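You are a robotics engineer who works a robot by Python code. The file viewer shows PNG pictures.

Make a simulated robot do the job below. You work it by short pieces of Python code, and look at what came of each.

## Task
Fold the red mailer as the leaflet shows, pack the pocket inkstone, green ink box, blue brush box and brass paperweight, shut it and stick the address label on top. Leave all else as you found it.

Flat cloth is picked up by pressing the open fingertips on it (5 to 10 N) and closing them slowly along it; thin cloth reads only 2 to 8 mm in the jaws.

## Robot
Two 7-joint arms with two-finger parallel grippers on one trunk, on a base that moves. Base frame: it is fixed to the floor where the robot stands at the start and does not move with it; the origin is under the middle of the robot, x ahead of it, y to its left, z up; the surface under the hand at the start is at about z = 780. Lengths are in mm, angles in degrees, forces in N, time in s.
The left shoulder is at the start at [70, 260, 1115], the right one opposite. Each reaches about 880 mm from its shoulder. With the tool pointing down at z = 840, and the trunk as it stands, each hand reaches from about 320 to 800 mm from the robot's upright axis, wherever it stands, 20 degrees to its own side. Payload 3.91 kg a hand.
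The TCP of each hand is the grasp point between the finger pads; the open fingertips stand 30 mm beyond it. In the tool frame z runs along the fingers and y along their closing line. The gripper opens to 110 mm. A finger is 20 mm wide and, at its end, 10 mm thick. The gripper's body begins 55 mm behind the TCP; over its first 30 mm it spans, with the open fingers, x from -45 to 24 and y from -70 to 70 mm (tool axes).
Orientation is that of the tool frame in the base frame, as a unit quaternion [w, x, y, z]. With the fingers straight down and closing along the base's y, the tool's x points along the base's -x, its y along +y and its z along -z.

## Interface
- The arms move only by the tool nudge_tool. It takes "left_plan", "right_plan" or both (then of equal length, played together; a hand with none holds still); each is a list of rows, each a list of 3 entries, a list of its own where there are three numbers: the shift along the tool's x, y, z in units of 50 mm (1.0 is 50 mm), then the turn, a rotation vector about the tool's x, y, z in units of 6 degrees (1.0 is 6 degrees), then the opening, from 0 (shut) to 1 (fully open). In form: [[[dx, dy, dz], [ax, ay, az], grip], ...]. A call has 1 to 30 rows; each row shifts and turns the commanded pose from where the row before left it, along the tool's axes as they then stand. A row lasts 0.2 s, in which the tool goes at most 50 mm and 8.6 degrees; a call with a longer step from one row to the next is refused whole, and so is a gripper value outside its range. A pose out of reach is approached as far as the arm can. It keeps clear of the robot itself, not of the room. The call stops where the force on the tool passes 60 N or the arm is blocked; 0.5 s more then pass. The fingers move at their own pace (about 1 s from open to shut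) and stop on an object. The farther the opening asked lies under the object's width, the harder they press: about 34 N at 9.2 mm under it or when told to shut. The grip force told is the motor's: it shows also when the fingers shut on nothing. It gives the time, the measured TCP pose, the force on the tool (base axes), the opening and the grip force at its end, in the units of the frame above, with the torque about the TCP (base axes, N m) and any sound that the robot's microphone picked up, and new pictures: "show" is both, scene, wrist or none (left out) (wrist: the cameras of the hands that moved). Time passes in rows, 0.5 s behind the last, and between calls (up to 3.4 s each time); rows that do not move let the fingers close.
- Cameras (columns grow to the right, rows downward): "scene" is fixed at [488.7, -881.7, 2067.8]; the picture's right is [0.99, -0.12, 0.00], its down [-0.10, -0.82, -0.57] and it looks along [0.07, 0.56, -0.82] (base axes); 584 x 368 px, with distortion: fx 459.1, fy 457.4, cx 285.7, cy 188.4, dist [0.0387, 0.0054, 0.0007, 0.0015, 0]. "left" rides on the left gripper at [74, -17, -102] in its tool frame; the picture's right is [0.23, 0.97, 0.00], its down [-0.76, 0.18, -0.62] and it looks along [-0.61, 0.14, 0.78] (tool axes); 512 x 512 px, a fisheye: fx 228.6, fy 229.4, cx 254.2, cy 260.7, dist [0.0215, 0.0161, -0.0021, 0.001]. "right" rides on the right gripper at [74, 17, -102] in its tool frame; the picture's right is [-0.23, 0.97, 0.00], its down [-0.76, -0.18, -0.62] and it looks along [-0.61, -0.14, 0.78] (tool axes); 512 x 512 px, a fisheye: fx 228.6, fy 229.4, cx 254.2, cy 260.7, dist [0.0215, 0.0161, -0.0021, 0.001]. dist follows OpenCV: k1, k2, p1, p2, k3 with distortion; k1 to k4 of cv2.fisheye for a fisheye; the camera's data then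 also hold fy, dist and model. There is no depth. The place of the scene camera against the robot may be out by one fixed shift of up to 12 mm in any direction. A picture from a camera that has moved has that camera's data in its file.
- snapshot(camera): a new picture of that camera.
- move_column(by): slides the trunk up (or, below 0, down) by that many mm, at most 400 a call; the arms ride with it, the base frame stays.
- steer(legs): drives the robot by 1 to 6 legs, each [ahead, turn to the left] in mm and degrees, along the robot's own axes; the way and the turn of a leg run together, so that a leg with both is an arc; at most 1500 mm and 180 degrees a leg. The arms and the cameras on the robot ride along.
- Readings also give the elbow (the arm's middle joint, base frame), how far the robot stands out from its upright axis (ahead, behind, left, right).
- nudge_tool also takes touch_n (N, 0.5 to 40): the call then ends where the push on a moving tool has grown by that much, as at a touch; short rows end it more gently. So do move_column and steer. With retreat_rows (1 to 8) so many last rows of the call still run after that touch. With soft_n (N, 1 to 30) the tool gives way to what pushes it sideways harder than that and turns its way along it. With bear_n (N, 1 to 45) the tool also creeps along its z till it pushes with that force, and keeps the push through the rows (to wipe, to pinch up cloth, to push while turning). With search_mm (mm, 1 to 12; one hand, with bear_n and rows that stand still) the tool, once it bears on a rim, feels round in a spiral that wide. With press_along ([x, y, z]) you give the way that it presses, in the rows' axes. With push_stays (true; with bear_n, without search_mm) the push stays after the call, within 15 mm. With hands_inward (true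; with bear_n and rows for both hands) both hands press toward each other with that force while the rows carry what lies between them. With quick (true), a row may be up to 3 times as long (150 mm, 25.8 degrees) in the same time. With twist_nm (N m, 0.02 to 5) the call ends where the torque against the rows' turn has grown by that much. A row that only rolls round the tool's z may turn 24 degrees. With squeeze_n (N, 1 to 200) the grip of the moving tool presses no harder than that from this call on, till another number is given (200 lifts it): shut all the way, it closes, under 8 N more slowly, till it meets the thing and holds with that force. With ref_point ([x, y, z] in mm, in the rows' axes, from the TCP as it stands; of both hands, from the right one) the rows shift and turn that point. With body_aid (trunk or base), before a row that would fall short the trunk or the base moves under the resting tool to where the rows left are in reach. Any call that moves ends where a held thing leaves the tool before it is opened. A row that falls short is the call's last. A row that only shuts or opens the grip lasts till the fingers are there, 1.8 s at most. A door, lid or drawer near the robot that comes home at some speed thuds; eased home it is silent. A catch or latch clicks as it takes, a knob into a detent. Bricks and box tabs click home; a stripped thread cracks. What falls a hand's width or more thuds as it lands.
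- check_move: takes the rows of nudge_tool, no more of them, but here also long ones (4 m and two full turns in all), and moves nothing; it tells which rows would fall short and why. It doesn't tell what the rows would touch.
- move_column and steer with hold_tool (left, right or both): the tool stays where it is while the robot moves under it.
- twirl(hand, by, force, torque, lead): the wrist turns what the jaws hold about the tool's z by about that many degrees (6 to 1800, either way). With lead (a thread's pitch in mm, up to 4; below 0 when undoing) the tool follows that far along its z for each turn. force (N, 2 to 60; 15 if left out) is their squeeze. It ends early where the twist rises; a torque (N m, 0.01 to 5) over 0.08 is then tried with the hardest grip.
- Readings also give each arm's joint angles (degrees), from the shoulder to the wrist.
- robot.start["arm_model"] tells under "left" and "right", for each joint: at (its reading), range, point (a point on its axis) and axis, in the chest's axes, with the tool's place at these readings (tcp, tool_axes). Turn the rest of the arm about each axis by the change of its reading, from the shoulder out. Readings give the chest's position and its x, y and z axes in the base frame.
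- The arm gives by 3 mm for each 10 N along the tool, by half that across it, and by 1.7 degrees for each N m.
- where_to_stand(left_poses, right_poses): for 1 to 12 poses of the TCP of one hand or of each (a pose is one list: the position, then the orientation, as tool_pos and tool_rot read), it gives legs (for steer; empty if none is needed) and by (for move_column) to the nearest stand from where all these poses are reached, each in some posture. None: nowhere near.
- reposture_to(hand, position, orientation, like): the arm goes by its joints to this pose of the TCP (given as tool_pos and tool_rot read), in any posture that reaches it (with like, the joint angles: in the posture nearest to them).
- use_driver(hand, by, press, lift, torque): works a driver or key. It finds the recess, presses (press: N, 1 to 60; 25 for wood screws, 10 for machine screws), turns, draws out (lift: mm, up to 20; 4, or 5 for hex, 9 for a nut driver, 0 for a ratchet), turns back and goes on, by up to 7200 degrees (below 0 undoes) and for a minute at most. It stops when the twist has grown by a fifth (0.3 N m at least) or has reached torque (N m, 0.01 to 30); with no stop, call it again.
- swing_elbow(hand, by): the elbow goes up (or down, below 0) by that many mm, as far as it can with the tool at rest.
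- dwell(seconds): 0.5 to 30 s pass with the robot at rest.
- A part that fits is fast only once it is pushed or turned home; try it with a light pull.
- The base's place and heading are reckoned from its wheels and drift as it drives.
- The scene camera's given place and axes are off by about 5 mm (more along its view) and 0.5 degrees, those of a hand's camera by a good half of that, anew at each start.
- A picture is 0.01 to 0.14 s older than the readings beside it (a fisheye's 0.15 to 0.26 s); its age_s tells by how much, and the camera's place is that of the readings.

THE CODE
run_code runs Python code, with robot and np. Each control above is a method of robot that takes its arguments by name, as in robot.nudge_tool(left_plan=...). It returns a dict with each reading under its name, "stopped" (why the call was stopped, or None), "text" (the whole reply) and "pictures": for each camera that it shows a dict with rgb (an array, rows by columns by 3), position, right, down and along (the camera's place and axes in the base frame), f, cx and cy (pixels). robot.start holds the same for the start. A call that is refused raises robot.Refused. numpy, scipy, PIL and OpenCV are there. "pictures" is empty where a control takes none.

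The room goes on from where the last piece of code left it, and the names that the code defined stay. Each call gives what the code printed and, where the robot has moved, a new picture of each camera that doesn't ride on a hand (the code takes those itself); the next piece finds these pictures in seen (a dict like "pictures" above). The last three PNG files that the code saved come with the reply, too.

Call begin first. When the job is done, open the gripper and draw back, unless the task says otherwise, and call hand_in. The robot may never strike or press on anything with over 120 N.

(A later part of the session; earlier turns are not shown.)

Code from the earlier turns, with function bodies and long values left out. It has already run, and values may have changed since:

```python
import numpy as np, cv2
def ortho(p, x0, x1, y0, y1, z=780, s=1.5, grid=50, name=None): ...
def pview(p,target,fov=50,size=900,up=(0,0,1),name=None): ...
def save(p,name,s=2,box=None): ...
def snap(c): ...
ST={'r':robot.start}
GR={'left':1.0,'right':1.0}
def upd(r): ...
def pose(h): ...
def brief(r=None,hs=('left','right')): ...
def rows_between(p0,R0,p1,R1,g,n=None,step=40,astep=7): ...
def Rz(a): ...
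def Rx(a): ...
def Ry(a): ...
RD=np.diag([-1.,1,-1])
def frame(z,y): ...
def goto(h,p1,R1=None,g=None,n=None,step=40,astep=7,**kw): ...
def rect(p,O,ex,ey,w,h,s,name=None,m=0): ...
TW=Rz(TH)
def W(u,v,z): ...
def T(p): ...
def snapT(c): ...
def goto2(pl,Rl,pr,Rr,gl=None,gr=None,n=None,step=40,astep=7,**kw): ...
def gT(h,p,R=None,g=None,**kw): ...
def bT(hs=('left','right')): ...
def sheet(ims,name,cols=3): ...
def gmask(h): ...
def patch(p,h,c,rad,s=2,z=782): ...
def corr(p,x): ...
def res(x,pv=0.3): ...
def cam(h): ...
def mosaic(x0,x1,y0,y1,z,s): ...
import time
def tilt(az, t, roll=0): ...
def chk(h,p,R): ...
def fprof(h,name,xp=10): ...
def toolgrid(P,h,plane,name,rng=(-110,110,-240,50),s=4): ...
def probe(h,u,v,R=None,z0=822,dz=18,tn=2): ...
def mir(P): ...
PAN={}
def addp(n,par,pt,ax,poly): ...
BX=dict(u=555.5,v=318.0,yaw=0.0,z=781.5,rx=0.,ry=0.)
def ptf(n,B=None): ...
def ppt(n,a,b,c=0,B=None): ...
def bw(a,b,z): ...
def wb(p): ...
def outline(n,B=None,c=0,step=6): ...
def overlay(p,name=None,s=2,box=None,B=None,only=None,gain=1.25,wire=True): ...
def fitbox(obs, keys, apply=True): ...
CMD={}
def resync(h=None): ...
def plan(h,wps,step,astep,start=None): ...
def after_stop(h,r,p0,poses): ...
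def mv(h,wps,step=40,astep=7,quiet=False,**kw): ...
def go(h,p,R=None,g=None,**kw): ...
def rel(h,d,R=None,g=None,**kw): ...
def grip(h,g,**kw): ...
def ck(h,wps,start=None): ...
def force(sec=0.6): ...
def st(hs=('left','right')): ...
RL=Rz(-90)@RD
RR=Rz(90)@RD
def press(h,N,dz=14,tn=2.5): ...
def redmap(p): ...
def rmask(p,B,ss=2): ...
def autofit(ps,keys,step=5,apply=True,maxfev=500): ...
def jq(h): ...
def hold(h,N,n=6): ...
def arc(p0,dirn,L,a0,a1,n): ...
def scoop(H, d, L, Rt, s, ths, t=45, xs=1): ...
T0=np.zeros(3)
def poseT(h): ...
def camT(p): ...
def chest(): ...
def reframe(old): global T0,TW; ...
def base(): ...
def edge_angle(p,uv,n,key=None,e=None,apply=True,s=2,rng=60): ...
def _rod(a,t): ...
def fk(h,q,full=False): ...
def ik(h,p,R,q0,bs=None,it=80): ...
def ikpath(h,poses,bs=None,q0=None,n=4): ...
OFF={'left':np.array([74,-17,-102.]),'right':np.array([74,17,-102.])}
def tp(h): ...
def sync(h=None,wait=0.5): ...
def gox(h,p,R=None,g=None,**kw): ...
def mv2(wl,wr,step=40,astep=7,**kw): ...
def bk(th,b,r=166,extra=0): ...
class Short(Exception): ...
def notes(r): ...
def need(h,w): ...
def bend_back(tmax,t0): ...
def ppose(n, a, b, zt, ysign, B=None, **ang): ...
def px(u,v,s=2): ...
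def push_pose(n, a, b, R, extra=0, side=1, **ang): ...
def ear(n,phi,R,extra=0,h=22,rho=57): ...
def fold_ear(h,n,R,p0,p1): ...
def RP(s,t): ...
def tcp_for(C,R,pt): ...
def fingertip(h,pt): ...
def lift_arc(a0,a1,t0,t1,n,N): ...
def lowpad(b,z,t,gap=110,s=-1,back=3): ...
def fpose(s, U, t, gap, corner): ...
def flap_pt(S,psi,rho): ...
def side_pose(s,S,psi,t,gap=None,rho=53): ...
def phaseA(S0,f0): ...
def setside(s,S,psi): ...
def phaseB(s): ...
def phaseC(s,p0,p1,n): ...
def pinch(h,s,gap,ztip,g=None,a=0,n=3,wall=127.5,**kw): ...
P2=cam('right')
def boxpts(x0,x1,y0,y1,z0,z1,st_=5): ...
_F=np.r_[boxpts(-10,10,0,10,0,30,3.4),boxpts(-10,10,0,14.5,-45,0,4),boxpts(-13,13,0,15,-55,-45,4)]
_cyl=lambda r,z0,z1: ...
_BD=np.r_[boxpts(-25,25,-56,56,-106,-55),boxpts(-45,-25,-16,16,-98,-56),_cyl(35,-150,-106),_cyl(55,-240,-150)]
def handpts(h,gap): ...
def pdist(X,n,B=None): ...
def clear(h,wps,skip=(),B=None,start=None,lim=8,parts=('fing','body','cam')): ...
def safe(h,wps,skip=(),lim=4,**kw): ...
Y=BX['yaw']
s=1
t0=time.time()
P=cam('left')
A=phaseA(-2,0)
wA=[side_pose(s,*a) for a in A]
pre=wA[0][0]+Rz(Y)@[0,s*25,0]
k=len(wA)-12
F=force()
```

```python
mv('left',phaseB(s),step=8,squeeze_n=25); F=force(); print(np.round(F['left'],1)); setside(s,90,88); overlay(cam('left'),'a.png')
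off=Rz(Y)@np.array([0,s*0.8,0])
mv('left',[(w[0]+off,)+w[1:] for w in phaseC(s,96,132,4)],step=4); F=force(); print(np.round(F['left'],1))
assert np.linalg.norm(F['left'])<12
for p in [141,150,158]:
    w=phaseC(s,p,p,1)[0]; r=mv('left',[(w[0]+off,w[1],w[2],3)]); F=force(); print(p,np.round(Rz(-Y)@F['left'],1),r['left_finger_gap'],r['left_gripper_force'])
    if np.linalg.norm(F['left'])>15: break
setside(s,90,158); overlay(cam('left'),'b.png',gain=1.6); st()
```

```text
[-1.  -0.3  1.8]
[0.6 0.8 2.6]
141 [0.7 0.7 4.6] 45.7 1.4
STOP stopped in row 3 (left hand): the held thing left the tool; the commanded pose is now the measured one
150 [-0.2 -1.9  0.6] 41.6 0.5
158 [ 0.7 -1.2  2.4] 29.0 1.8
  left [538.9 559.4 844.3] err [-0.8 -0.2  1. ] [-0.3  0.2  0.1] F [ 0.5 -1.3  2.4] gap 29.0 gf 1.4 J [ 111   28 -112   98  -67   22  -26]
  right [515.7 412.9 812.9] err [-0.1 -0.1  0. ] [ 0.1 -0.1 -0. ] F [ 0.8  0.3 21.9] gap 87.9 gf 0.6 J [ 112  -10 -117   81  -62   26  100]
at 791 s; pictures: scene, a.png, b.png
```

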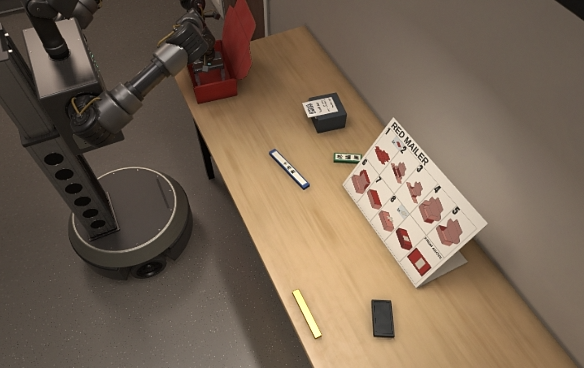

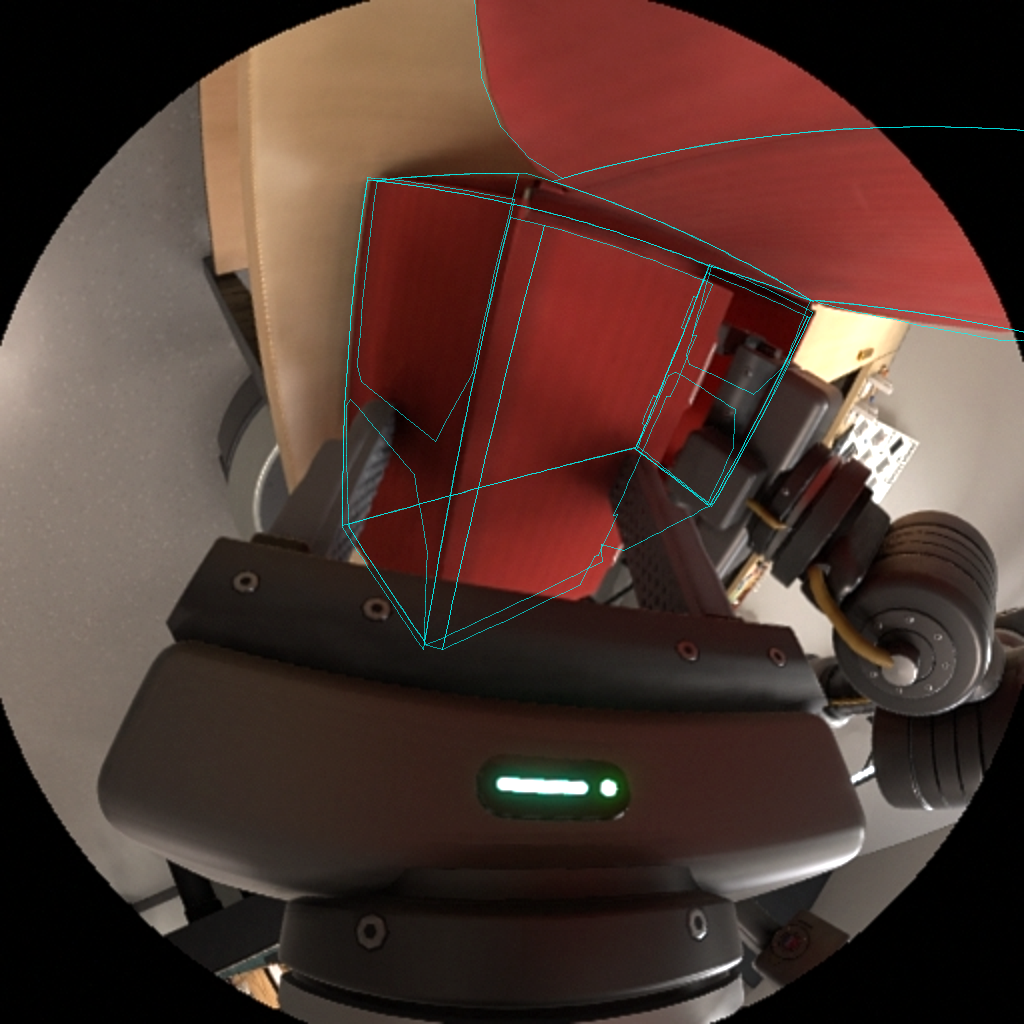

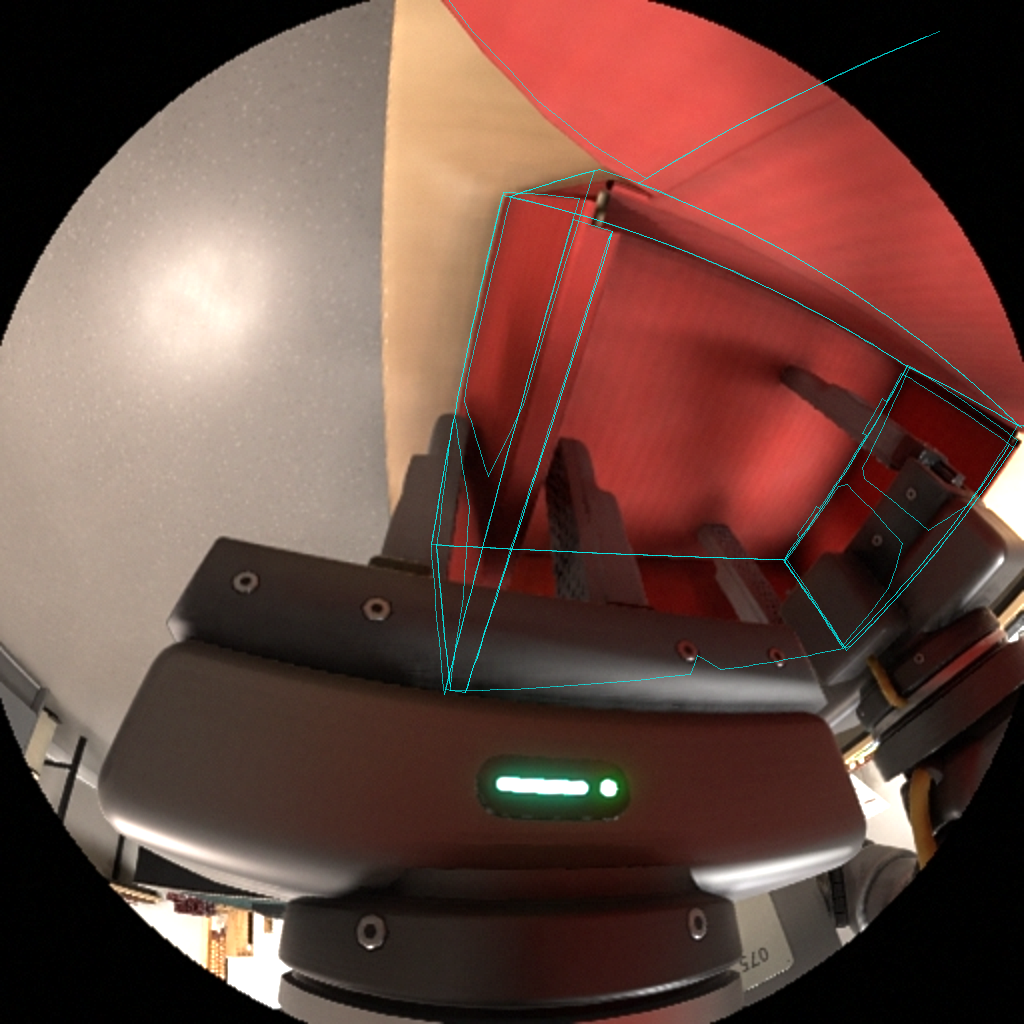

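```python
pinch('left',s,38,810,wall=127); pinch('left',s,38,794,n=5,wall=127); pinch('left',s,29,793,wall=127); pinch('left',s,22,793,wall=127)
r=pinch('left',s,15,793,g=0.05,squeeze_n=200,wall=127)
r=pinch('left',s,11,794,g=0,wall=127,n=5); st()
```

```text
38 F [ 0.1 -0.9  0.9] gap 37.6 gf 0.7
38 F [ 0.1 -0.6  1.3] gap 37.4 gf 0.9
29 F [ 1.  -2.   2.8] gap 30.7 gf 5.8
22 F [-1.  -5.3  4.1] gap 26.2 gf 16.2
15 F [0.7 2.2 7.6] gap 10.2 gf 16.9
11 F [ 0.1 -0.9  4.8] gap 8.7 gf 28.3
  left [539.6 562.9 826.2] err [-0.6 -0.7  2.2] [-0.  -0.1  0.3] F [-0.  -0.9  4.8] gap 8.7 gf 28.3 J [ 111   23 -115   98  -71   17  -24]
  right [515.7 412.9 812.9] err [-0.2 -0.   0. ] [-0.1 -0.1  0. ] F [ 0.4 -0.3 21.6] gap 87.8 gf 0.5 J [ 112  -10 -117   81  -62   26  100]
at 802 s; pictures: scene
```

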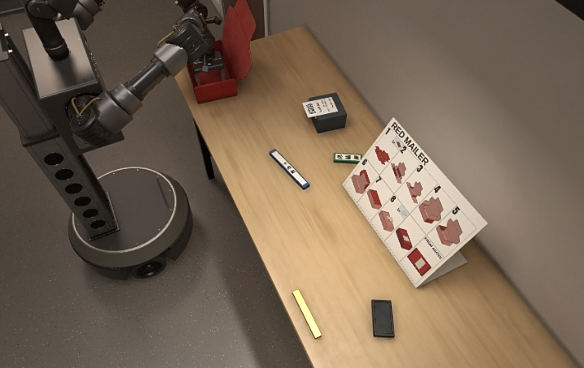

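```python
r=pinch('left',s,30,794,wall=136,n=4)
r=pinch('left',s,50,800,wall=146,n=4)
```

```text
>> heard : click, click
30 F [-0.1  0.1  0. ] gap 29.8 gf 0.0
50 F [-0.   0.1 -0.2] gap 49.8 gf 0.1
at 807 s; pictures: scene
```

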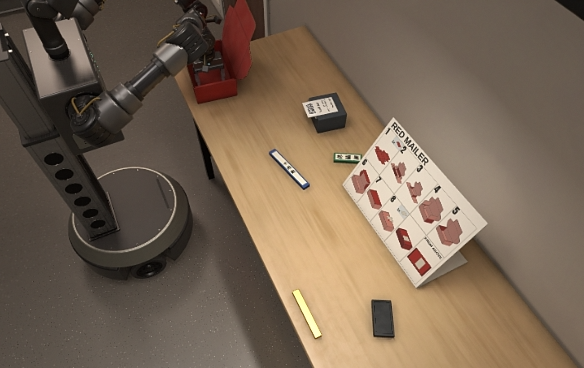

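```python
setside(1,90,180)
rel('left',[0,0,110],step=15); rel('right',[0,0,140],step=15); sync()
safe('left',[(bw(-20,130,960),Rz(Y-150)@RD,0.6)]); safe('right',[(bw(-20,-130,980),Rz(Y+140)@RD,0.6)]); force()
P=cam('left'); P2=cam('right'); autofit([P,P2],['u','v','yaw','B','lid'],step=2); overlay(P,'a.png',gain=1.5,wire=False); overlay(P2,'b.png',gain=1.5,wire=False)
```

```text
sync left [ 0.1  2.3 -3.3]
sync right [ 0.   0.2 -7.3]
fit {'u': 523.2, 'v': 441.8, 'yaw': -7.4, 'B': 85.5, 'lid': -18.8} cost 1424 -> 1163
at 816 s; pictures: scene, a.png, b.png
```

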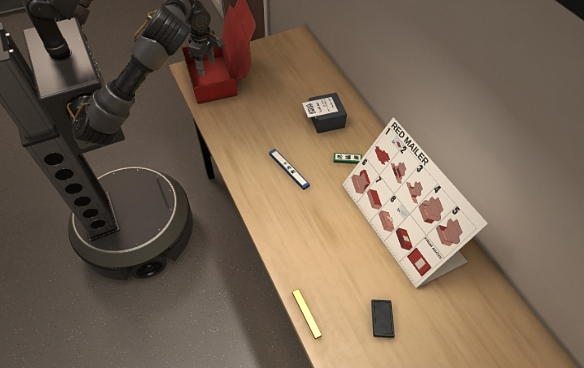

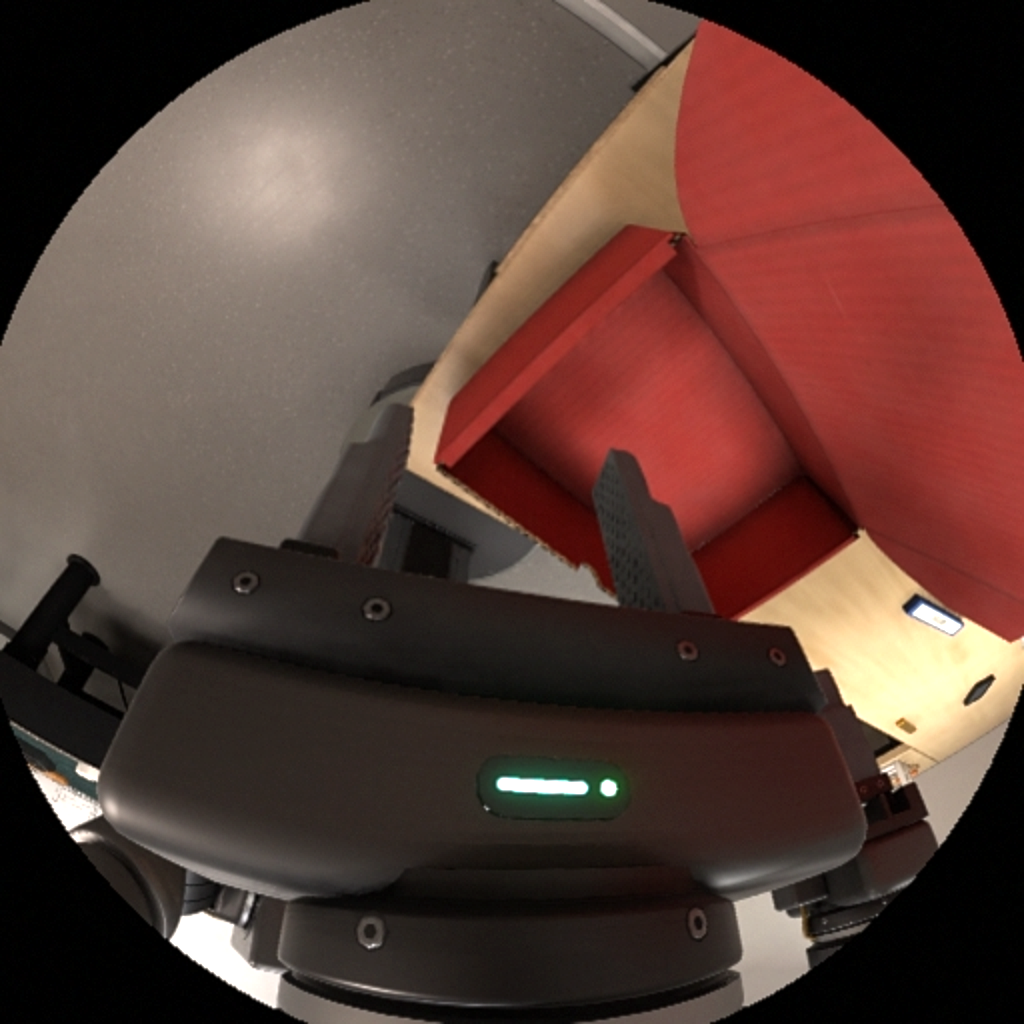

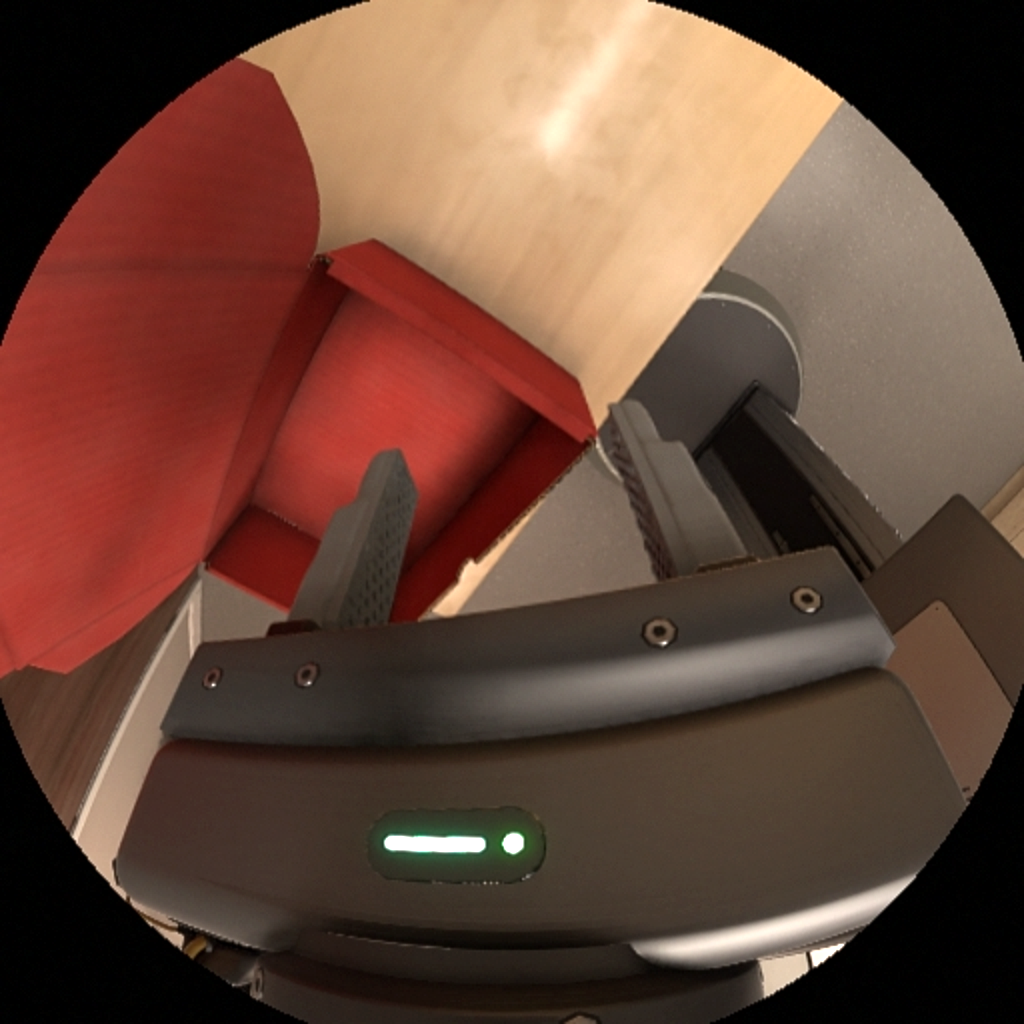

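```python
Y=BX['yaw']
safe('left',[(bw(-40,200,1000),Rz(Y-110)@RD)])
safe('right',[(bw(-10,-121,930),RP(-1,0),0.4)]); sync('right'); safe('right',[(bw(-10,-121,855),RP(-1,0),0.4)],step=12)
grip('right',0,squeeze_n=12); force(); st(['right'])
w=[]; u0,v0,y0=BX['u'],BX['v'],BX['yaw']
for f in np.linspace(0,1,26)[1:]:
    BX.update(u=u0+(545-u0)*f,v=v0+(295-v0)*f,yaw=y0*(1-f)); Y=BX['yaw']; w.append((bw(-10,-121,855.5),RP(-1,0),None,1))
need('right',w[::5]+w[-1:]); mv('right',w); force(); st(['right'])
grip('right',0.4); rel('right',[0,0,110],step=15); sync()
safe('left',[(bw(-20,130,980),Rz(Y-120)@RD,0.9)]); safe('right',[(bw(-20,-130,980),Rz(Y+120)@RD,0.9)]); force()
P=cam('left'); P2=cam('right'); autofit([P,P2],['u','v','yaw','B','lid'],step=3); overlay(P,'a.png',gain=1.3); overlay(P2,'b.png',gain=1.3)
```

```text
right [497.3 321.8 853.1] err [-0.3 -1.3 -1.9] [-0.2  0.1  0.1] F [-0.1 -0.3 -0.1] gap 9.4 gf 12.4 J [ 125    1 -127  101  -49   28   16]
  right [533.3 173.5 855.2] err [-1.7 -0.5 -0.3] [-0.2 -0.1  0.2] F [ 0.  -0.2  0.3] gap 9.2 gf 12.0 J [ 122   22 -126  102  -61   24  -12]
sync left [-0.5 -2.8  1.8]
fit {'u': 542.9, 'v': 296.9, 'yaw': -0.1, 'B': 85.5, 'lid': -19.2} cost 1536 -> 647
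at 840 s; pictures: scene, a.png, b.png
```

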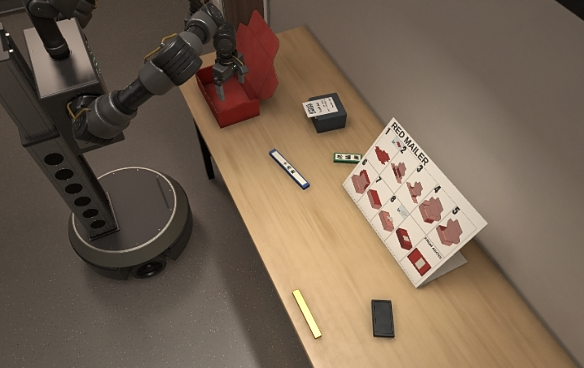

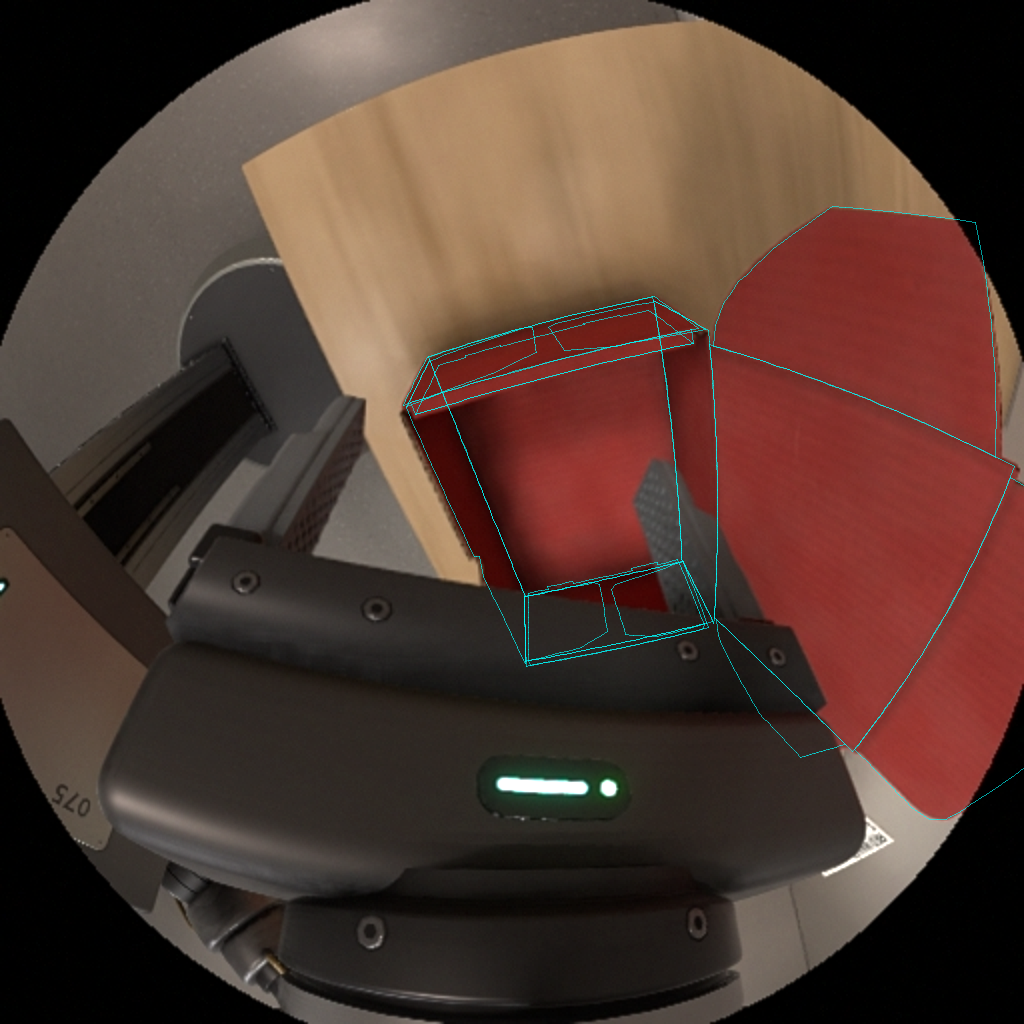

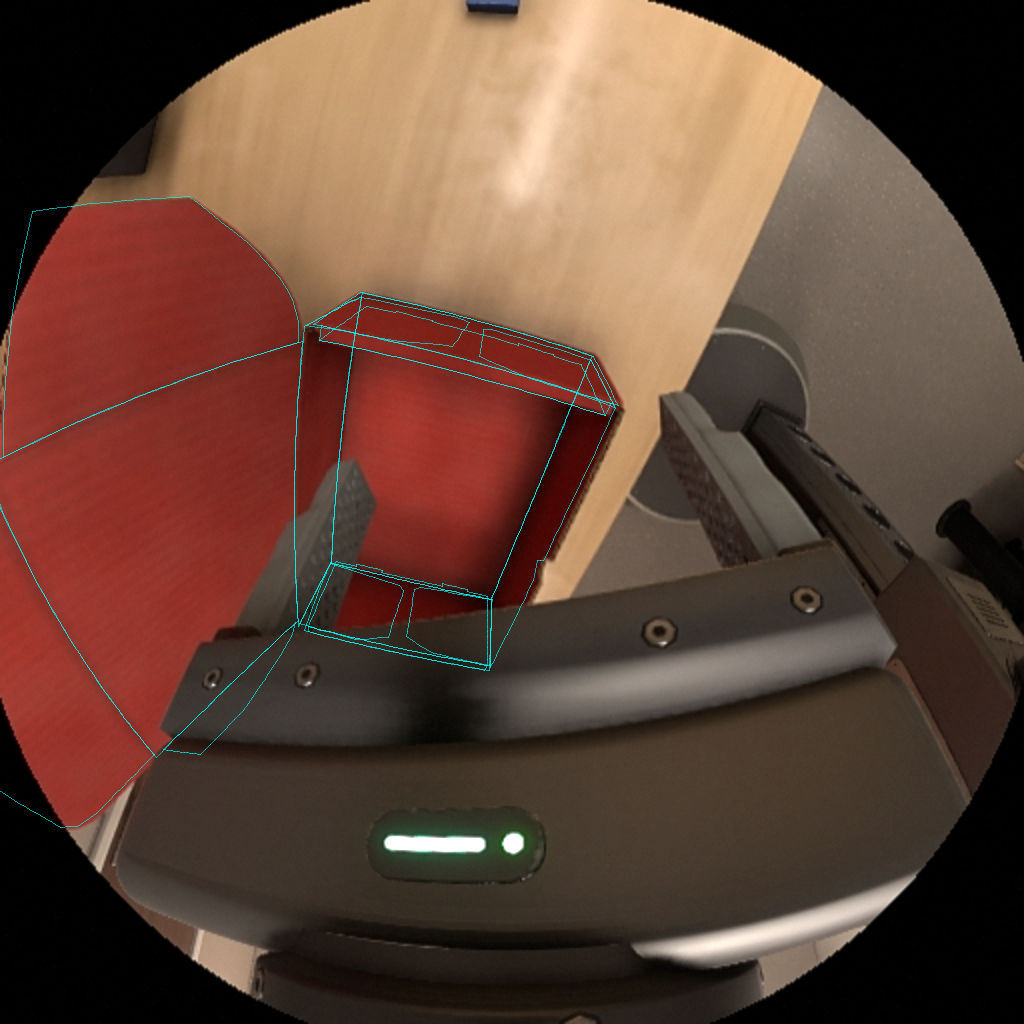

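```python
BOX0=dict(BX)
safe('left',[([430,600,1000],Rz(-90)@RD,1.0),([380,640,1000],)]); safe('right',[([430,100,1000],RR,0.0),([340,90,1000],)])
r=upd(robot.move_column(by=60)); resync()
r=upd(robot.steer(legs=[[40,0],[0,-90]])); print(r['stopped'],base(),r['stands out']); resync()
for bs in [np.array([40,-350,1100,-90.])]:
    ikpath('left',[([625,-709,820],Rz(a)@RD) for a in [-120,-180,-240]]+[([429,-602,820],Rz(a)@RD) for a in [-90,-270]],bs)
```

```text
None [  39.7  372.4 1091.4  -90.7] [455.0, 284.0, 556.0, 577.0]
   [ 625 -709  820] err 0 margin 0 [ 117   85 -123  106  -84    1   80] elbow [ 675 -481 1112]
   [ 625 -709  820] err 0 margin 0 [ 117   85 -123  106  -84    1   20] elbow [ 675 -481 1112]
   [ 625 -709  820] err 0 margin 0 [ 117   85 -123  106  -84    1  -40] elbow [ 675 -481 1112]
   [ 429 -602  820] err 123 margin 0 [ 121   72 -134  144  -75  -10  169] elbow [ 654 -549 1151]
   [ 429 -602  820] err 990 margin 0 [ 128   54 -147  144  -66  -17  172] elbow [ 596 -623 1225]
at 851 s; pictures: scene
```

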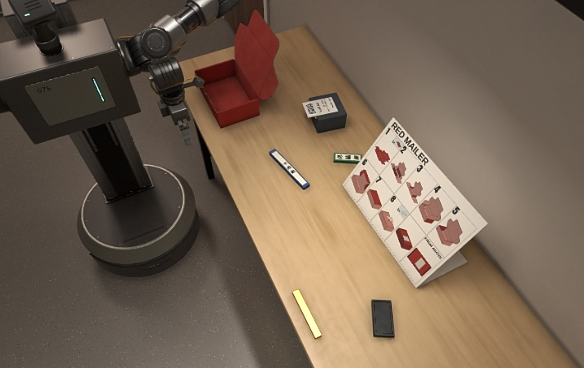

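```python
r=upd(robot.steer(legs=[[560,0]])); print(r['stopped'],base()); resync(); sync(); st()
RN=Rz(-180)@RD
w=[([560,-660,960],RN)]; need('left',w); mv('left',w); sync('left'); P=cam('left'); save(P,'a.png')
ortho(P,350,800,-900,-450,z=790,s=2.2,name='b.png'); st()
```

```text
None [  34.5 -197.2 1091.6  -90.5]
  left [ 299.2 -585.2 1060.9] err [ 2.8 -0.4 -0.5] [-0.1 -0.   0.1] F [ 0.1  0.2 -0.1] gap 110.0 gf 0.1 J [ 147   39 -116  130  -72   40   86]
  right [-249.2 -539.  1063.1] err [-2.  -0.3 -0.5] [ 0.2 -0.   0.1] F [-0.4 -0.   0.1] gap 0.2 gf 0.6 J [ 152   44 -117  137  -71   43   91]
  left [ 563.  -661.6  960.3] err [ 1.4 -1.  -1.4] [-0.1 -0.1  0. ] F [ 0.  -0.1 -0.4] gap 110.0 gf 0.0 J [ 142   58 -145   97  -80   23   29]
  right [-249.1 -539.4 1062.9] err [-1.9 -0.6 -0.7] [ 0.2 -0.   0.1] F [-0.1  0.3  0. ] gap 0.2 gf 0.4 J [ 152   44 -117  137  -71   43   91]
at 858 s; pictures: scene, a.png, b.png
```

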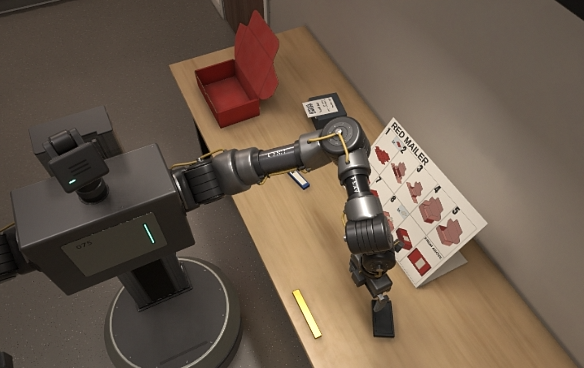

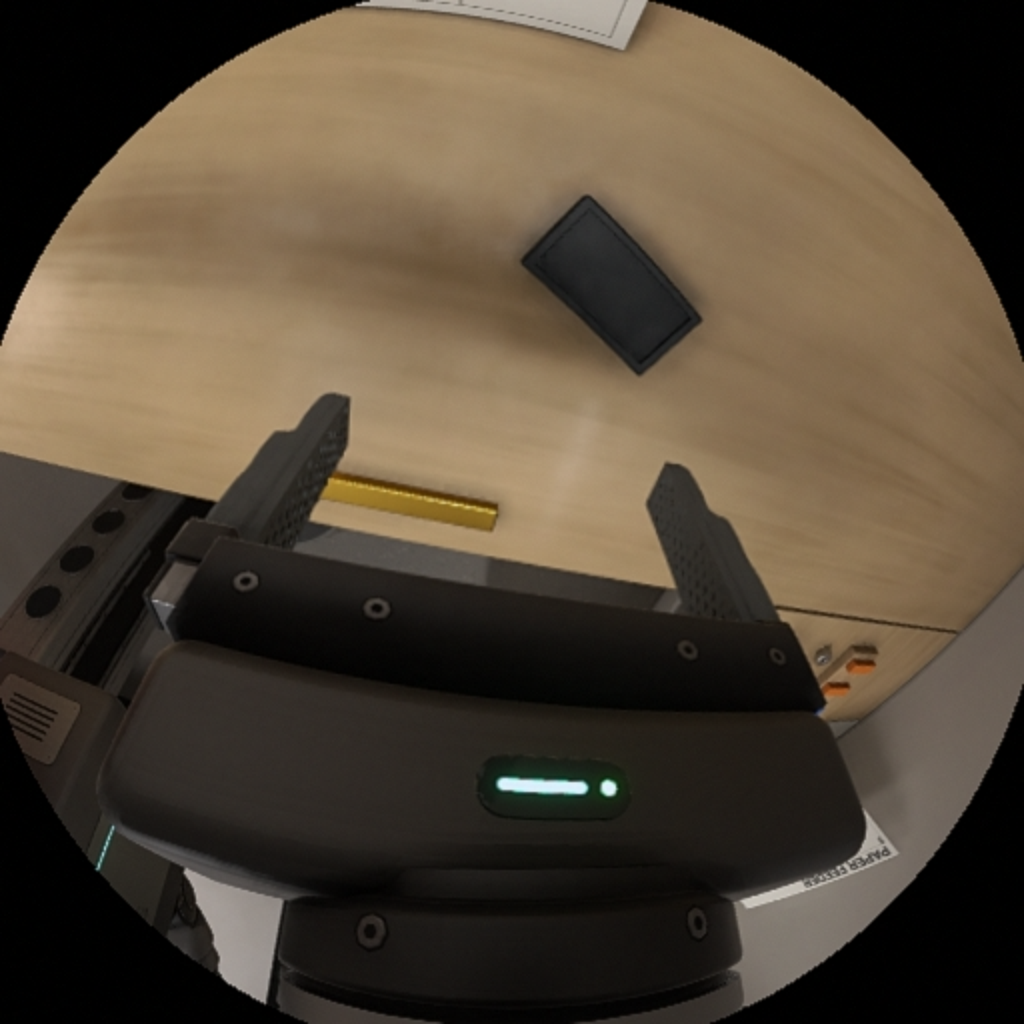

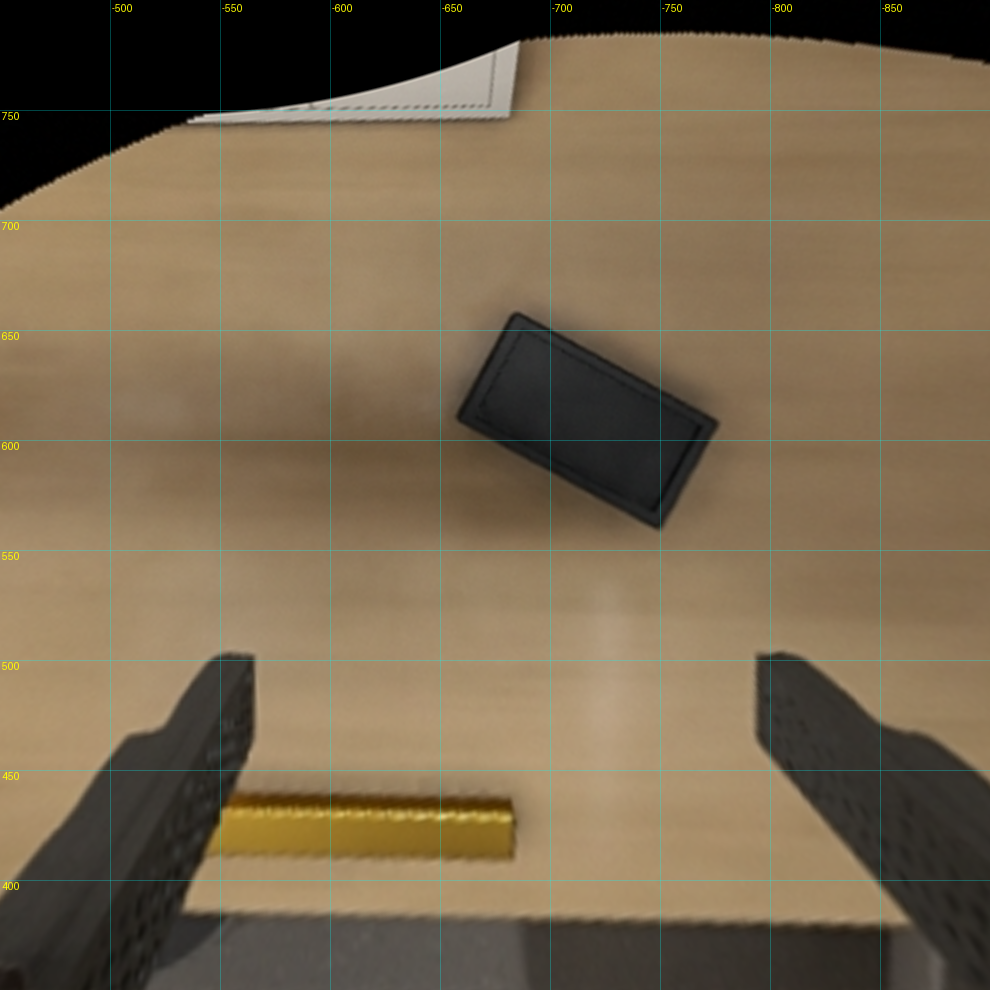

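```python
PA=P
RI=Rz(-118.5)@RD
w=[([590,-750,900],RI)]; need('left',w); mv('left',w); sync('left'); PB=cam('left')
def redraw(ps,box,zs,name,s=3):
    sheet([ortho(p,*box,z=z,s=s,grid=20).point(lambda v:min(255,v*1.5)) for z in zs for p in ps],name,len(ps))
redraw([PA,PB],(540,680,-800,-640),[794],'a.png',s=4); save(PB,'b.png'); st(['left'])
```

```text
left [ 591.  -749.1  896.7] err [-0.3  1.2 -1. ] [-0.1  0.1  0.2] F [ 0.1 -0.   0.2] gap 110.0 gf 0.0 J [ 119   50 -136   69  -75   25   77]
at 861 s; pictures: scene, a.png, b.png
```

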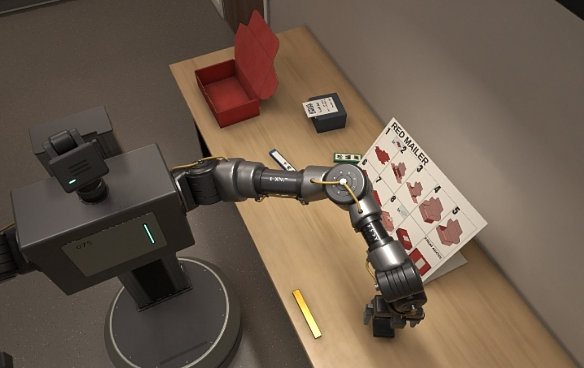

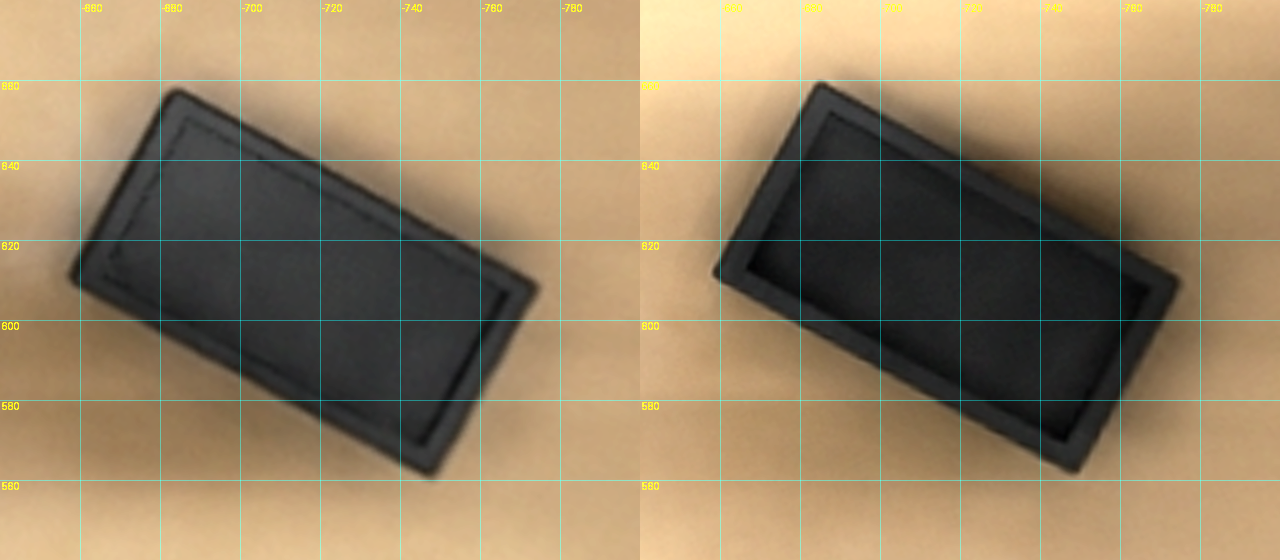

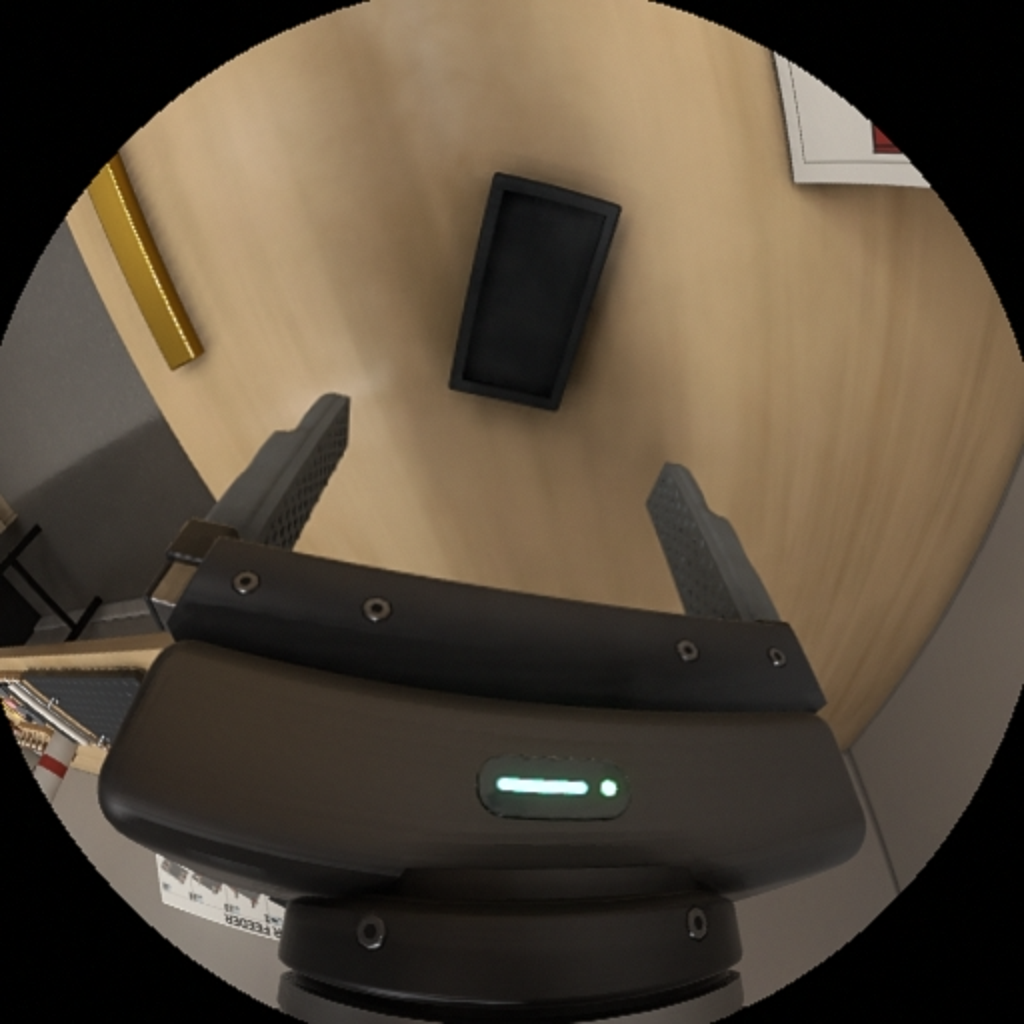

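```python
def pick(h,c,yaw,w,ztip=783,sq=25):
    R=Rz(yaw)@RD; g=min(1,(w+24)/110)
    need(h,[([c[0],c[1],870],R),([c[0],c[1],ztip+30],)])
    gox(h,[c[0],c[1],860],R,g); r=go(h,[c[0],c[1],ztip+30],R,step=8,touch_n=6)
    sync(h); print('at',np.round(CMD[h][0],1)); ov=cam(h)
    grip(h,0,squeeze_n=sq); F0=force(); st([h])
    rel(h,[0,0,25],step=5); F=force(1); print('load',np.round(F[h],1),ST['r'][h+'_finger_gap'])
    return ov
ov=pick('left',(610.6,-716.8),-118.9,55)
rel('left',[0,0,110],step=15); force(); save(cam('left'),'a.png'); st(['left'])
```

```text
at [ 610.6 -715.1  811.5]
  left [ 609.9 -715.6  812.1] err [-0.7 -0.5  0.6] [-0.1 -0.  -0.1] F [0.3 0.  0.2] gap 55.8 gf 19.8 J [ 110   58 -131   75  -69   16   78]
load [-0.1  0.4 -2.3] 55.8
  left [ 608.1 -714.6  944. ] err [-2.5  0.4 -2.5] [-0.1 -0.  -0.1] F [ 0.2  0.  -2.3] gap 55.8 gf 20.8 J [ 128   54 -136   74  -83   24   74]
at 874 s; pictures: scene, a.png
```

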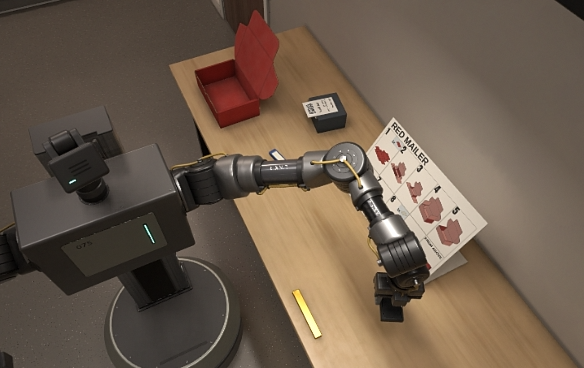

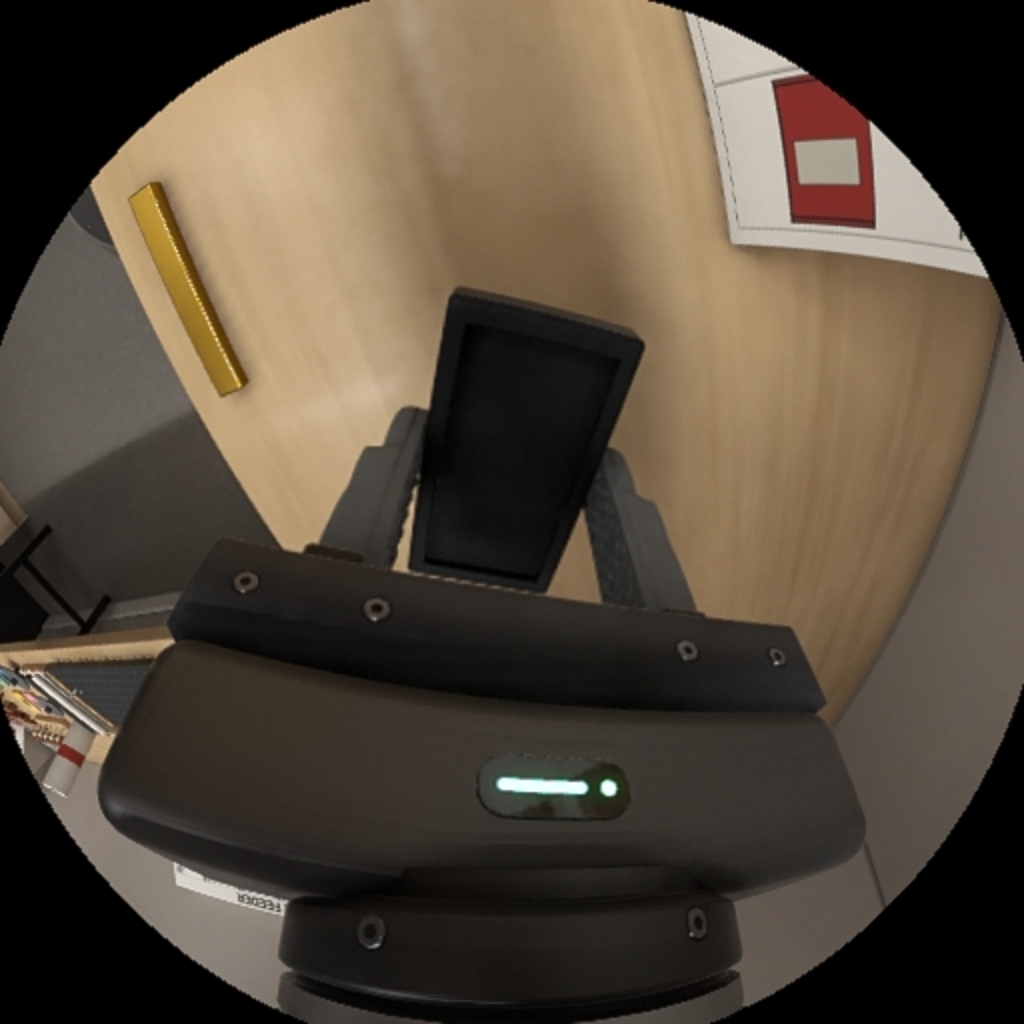

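```python
def elbow(h): return np.round(TW.T@(np.array(ST['r'][h+'_elbow'])-T0))
go('left',[480,-700,965],RL,step=20); print(elbow('left')); st(['left'])
PBR=cam('left')
ikpath('left',[([573,350,816],RL),([573,245,816],RL),([500,297,816],RL)],np.array([40,790,1091,-90.]))
assert elbow('left')[2]>1180
r=upd(robot.steer(legs=[[-980,0]])); print(r['stopped'],base()); resync(); sync(); st(['left'])
P=cam('left'); autofit([P],['u','v','yaw'],step=10); overlay(P,'a.png')
```

```text
[ 577. -474. 1248.]
  left [ 479.9 -697.2  963.4] err [-0.1  2.8 -1.6] [-0.4  0.1 -0.3] F [ 0.7  0.8 -2. ] gap 55.8 gf 20.5 J [ 132   52 -130  100  -80   23  131]
   [573 350 816] err 0 margin 9 [ 115   69 -128  100  -75    6  120] elbow [ 644  567 1141]
   [573 245 816] err 0 margin 14 [ 107   52 -127   74  -70   16  111] elbow [ 585  475 1147]
   [500 297 816] err 0 margin 14 [ 111   56 -126   99  -70    9  131] elbow [ 601  498 1157]
None [  44.4  771.  1091.3  -91.1]
  left [484.6 269.8 964.2] err [0.6 0.6 1. ] [0.  0.2 0.1] F [-0.1  0.1 -2.3] gap 55.8 gf 20.8 J [ 132   52 -130  100  -80   23  131]
fit {'u': 542.7, 'v': 285.6, 'yaw': -0.7} cost 3024 -> 87
at 882 s; pictures: scene, a.png
```

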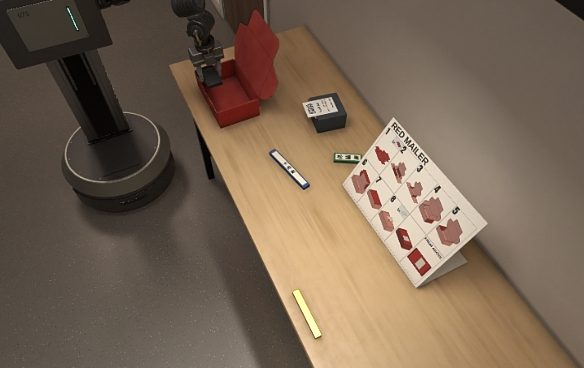

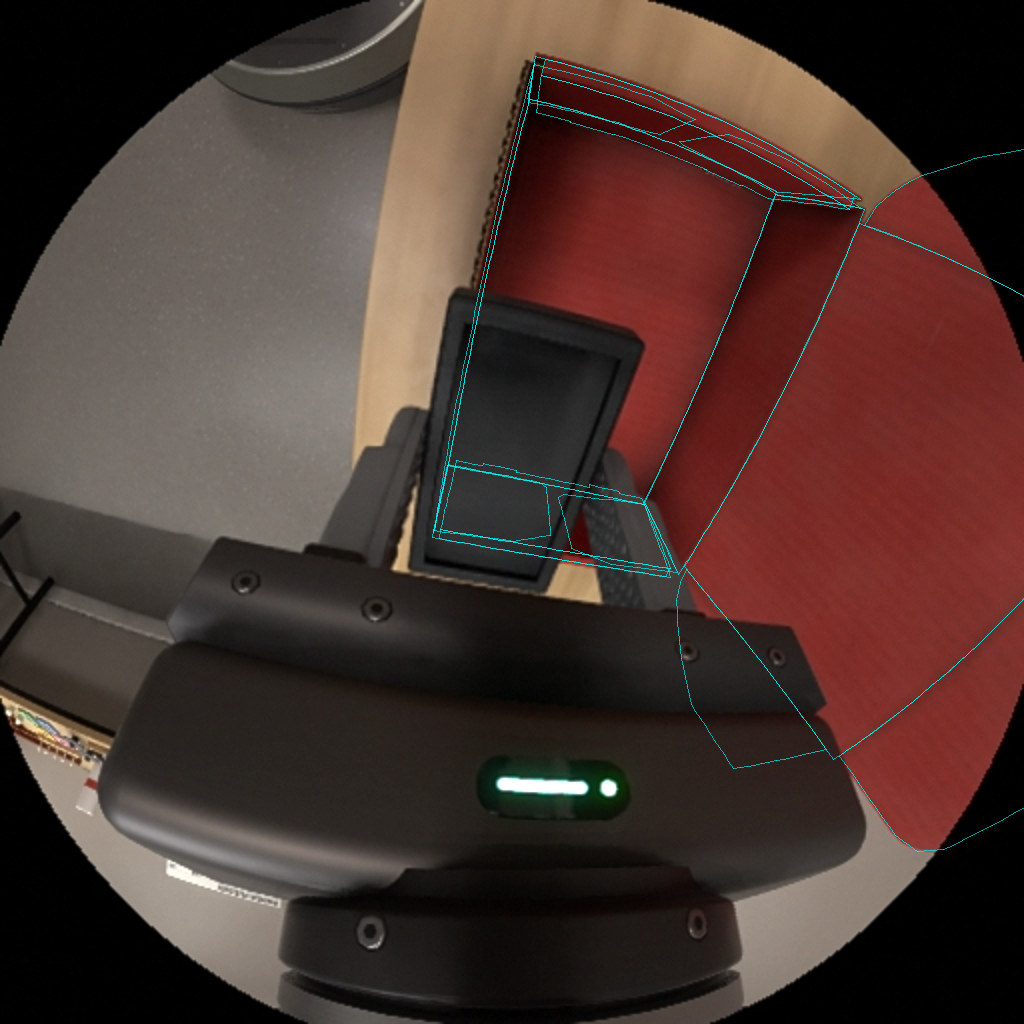

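```python
OLD=(BOX0['u'],BOX0['v'],BOX0['yaw']); reframe(OLD); sync(wait=0); Y=BX['yaw']
def place(h,a,b,R,ztcp,w,slack=7):
    GR0=GR[h]; GR[h]=w/110; o=clear(h,[(bw(a,b,930),R),(bw(a,b,ztcp),)],skip=('floor',('fing','table')),lim=4); GR[h]=GR0
    print('clearance',o); assert not o
    need(h,[(bw(a,b,930),R),(bw(a,b,ztcp),)])
    gox(h,bw(a,b,925),R,step=20); go(h,bw(a,b,ztcp+8),R,step=10)
    r=go(h,bw(a,b,ztcp-4),R,step=1.5,touch_n=3.5,quiet=True); F=force(); print(r['stopped'],np.round(F[h],1),np.round(wb(tp(h)[0]),1))
    grip(h,(w+slack)/110); force(); sync(h); rel(h,[0,0,35],step=6)
place('left',27,55.5,Rz(Y)@RL,815,56)
P=cam('left'); overlay(P,'a.png',gain=1.6)
```

```text
clearance {('body', 'lid'): (3.8, 29)}
Traceback (most recent call last):
  File "code88", line 10, in <module>
    place('left',27,55.5,Rz(Y)@RL,815,56)
    ~~~~~^^^^^^^^^^^^^^^^^^^^^^^^^^^^^^^^
  File "code88", line 5, in place
    print('clearance',o); assert not o
                                 ^^^^^
AssertionError
at 882 s; pictures: none, as the robot has not moved
```

```python
place('left',22,55.5,Rz(Y)@RL,815,56)
rel('left',[-25,0,0],step=8); grip('left',0,squeeze_n=10); force()
P=cam('left'); overlay(P,'a.png',gain=1.6)
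ims=ortho(P,BX['u']-80,BX['u']+80,BX['v']-120,BX['v']+120,z=797,s=4,grid=20).point(lambda v:min(255,v*2)); ims.save('b.png')
```

```text
clearance {}
stopped in row 8 (left hand): the force on the tool changed by as much as was asked; the commanded pose now lies on the row's line, as far along as the tool got [-0.   0.3 -2.1] [ 20.   54.2 816.8]
sync left [-2.  -1.4  2.1]
at 900 s; pictures: scene, a.png, b.png
```

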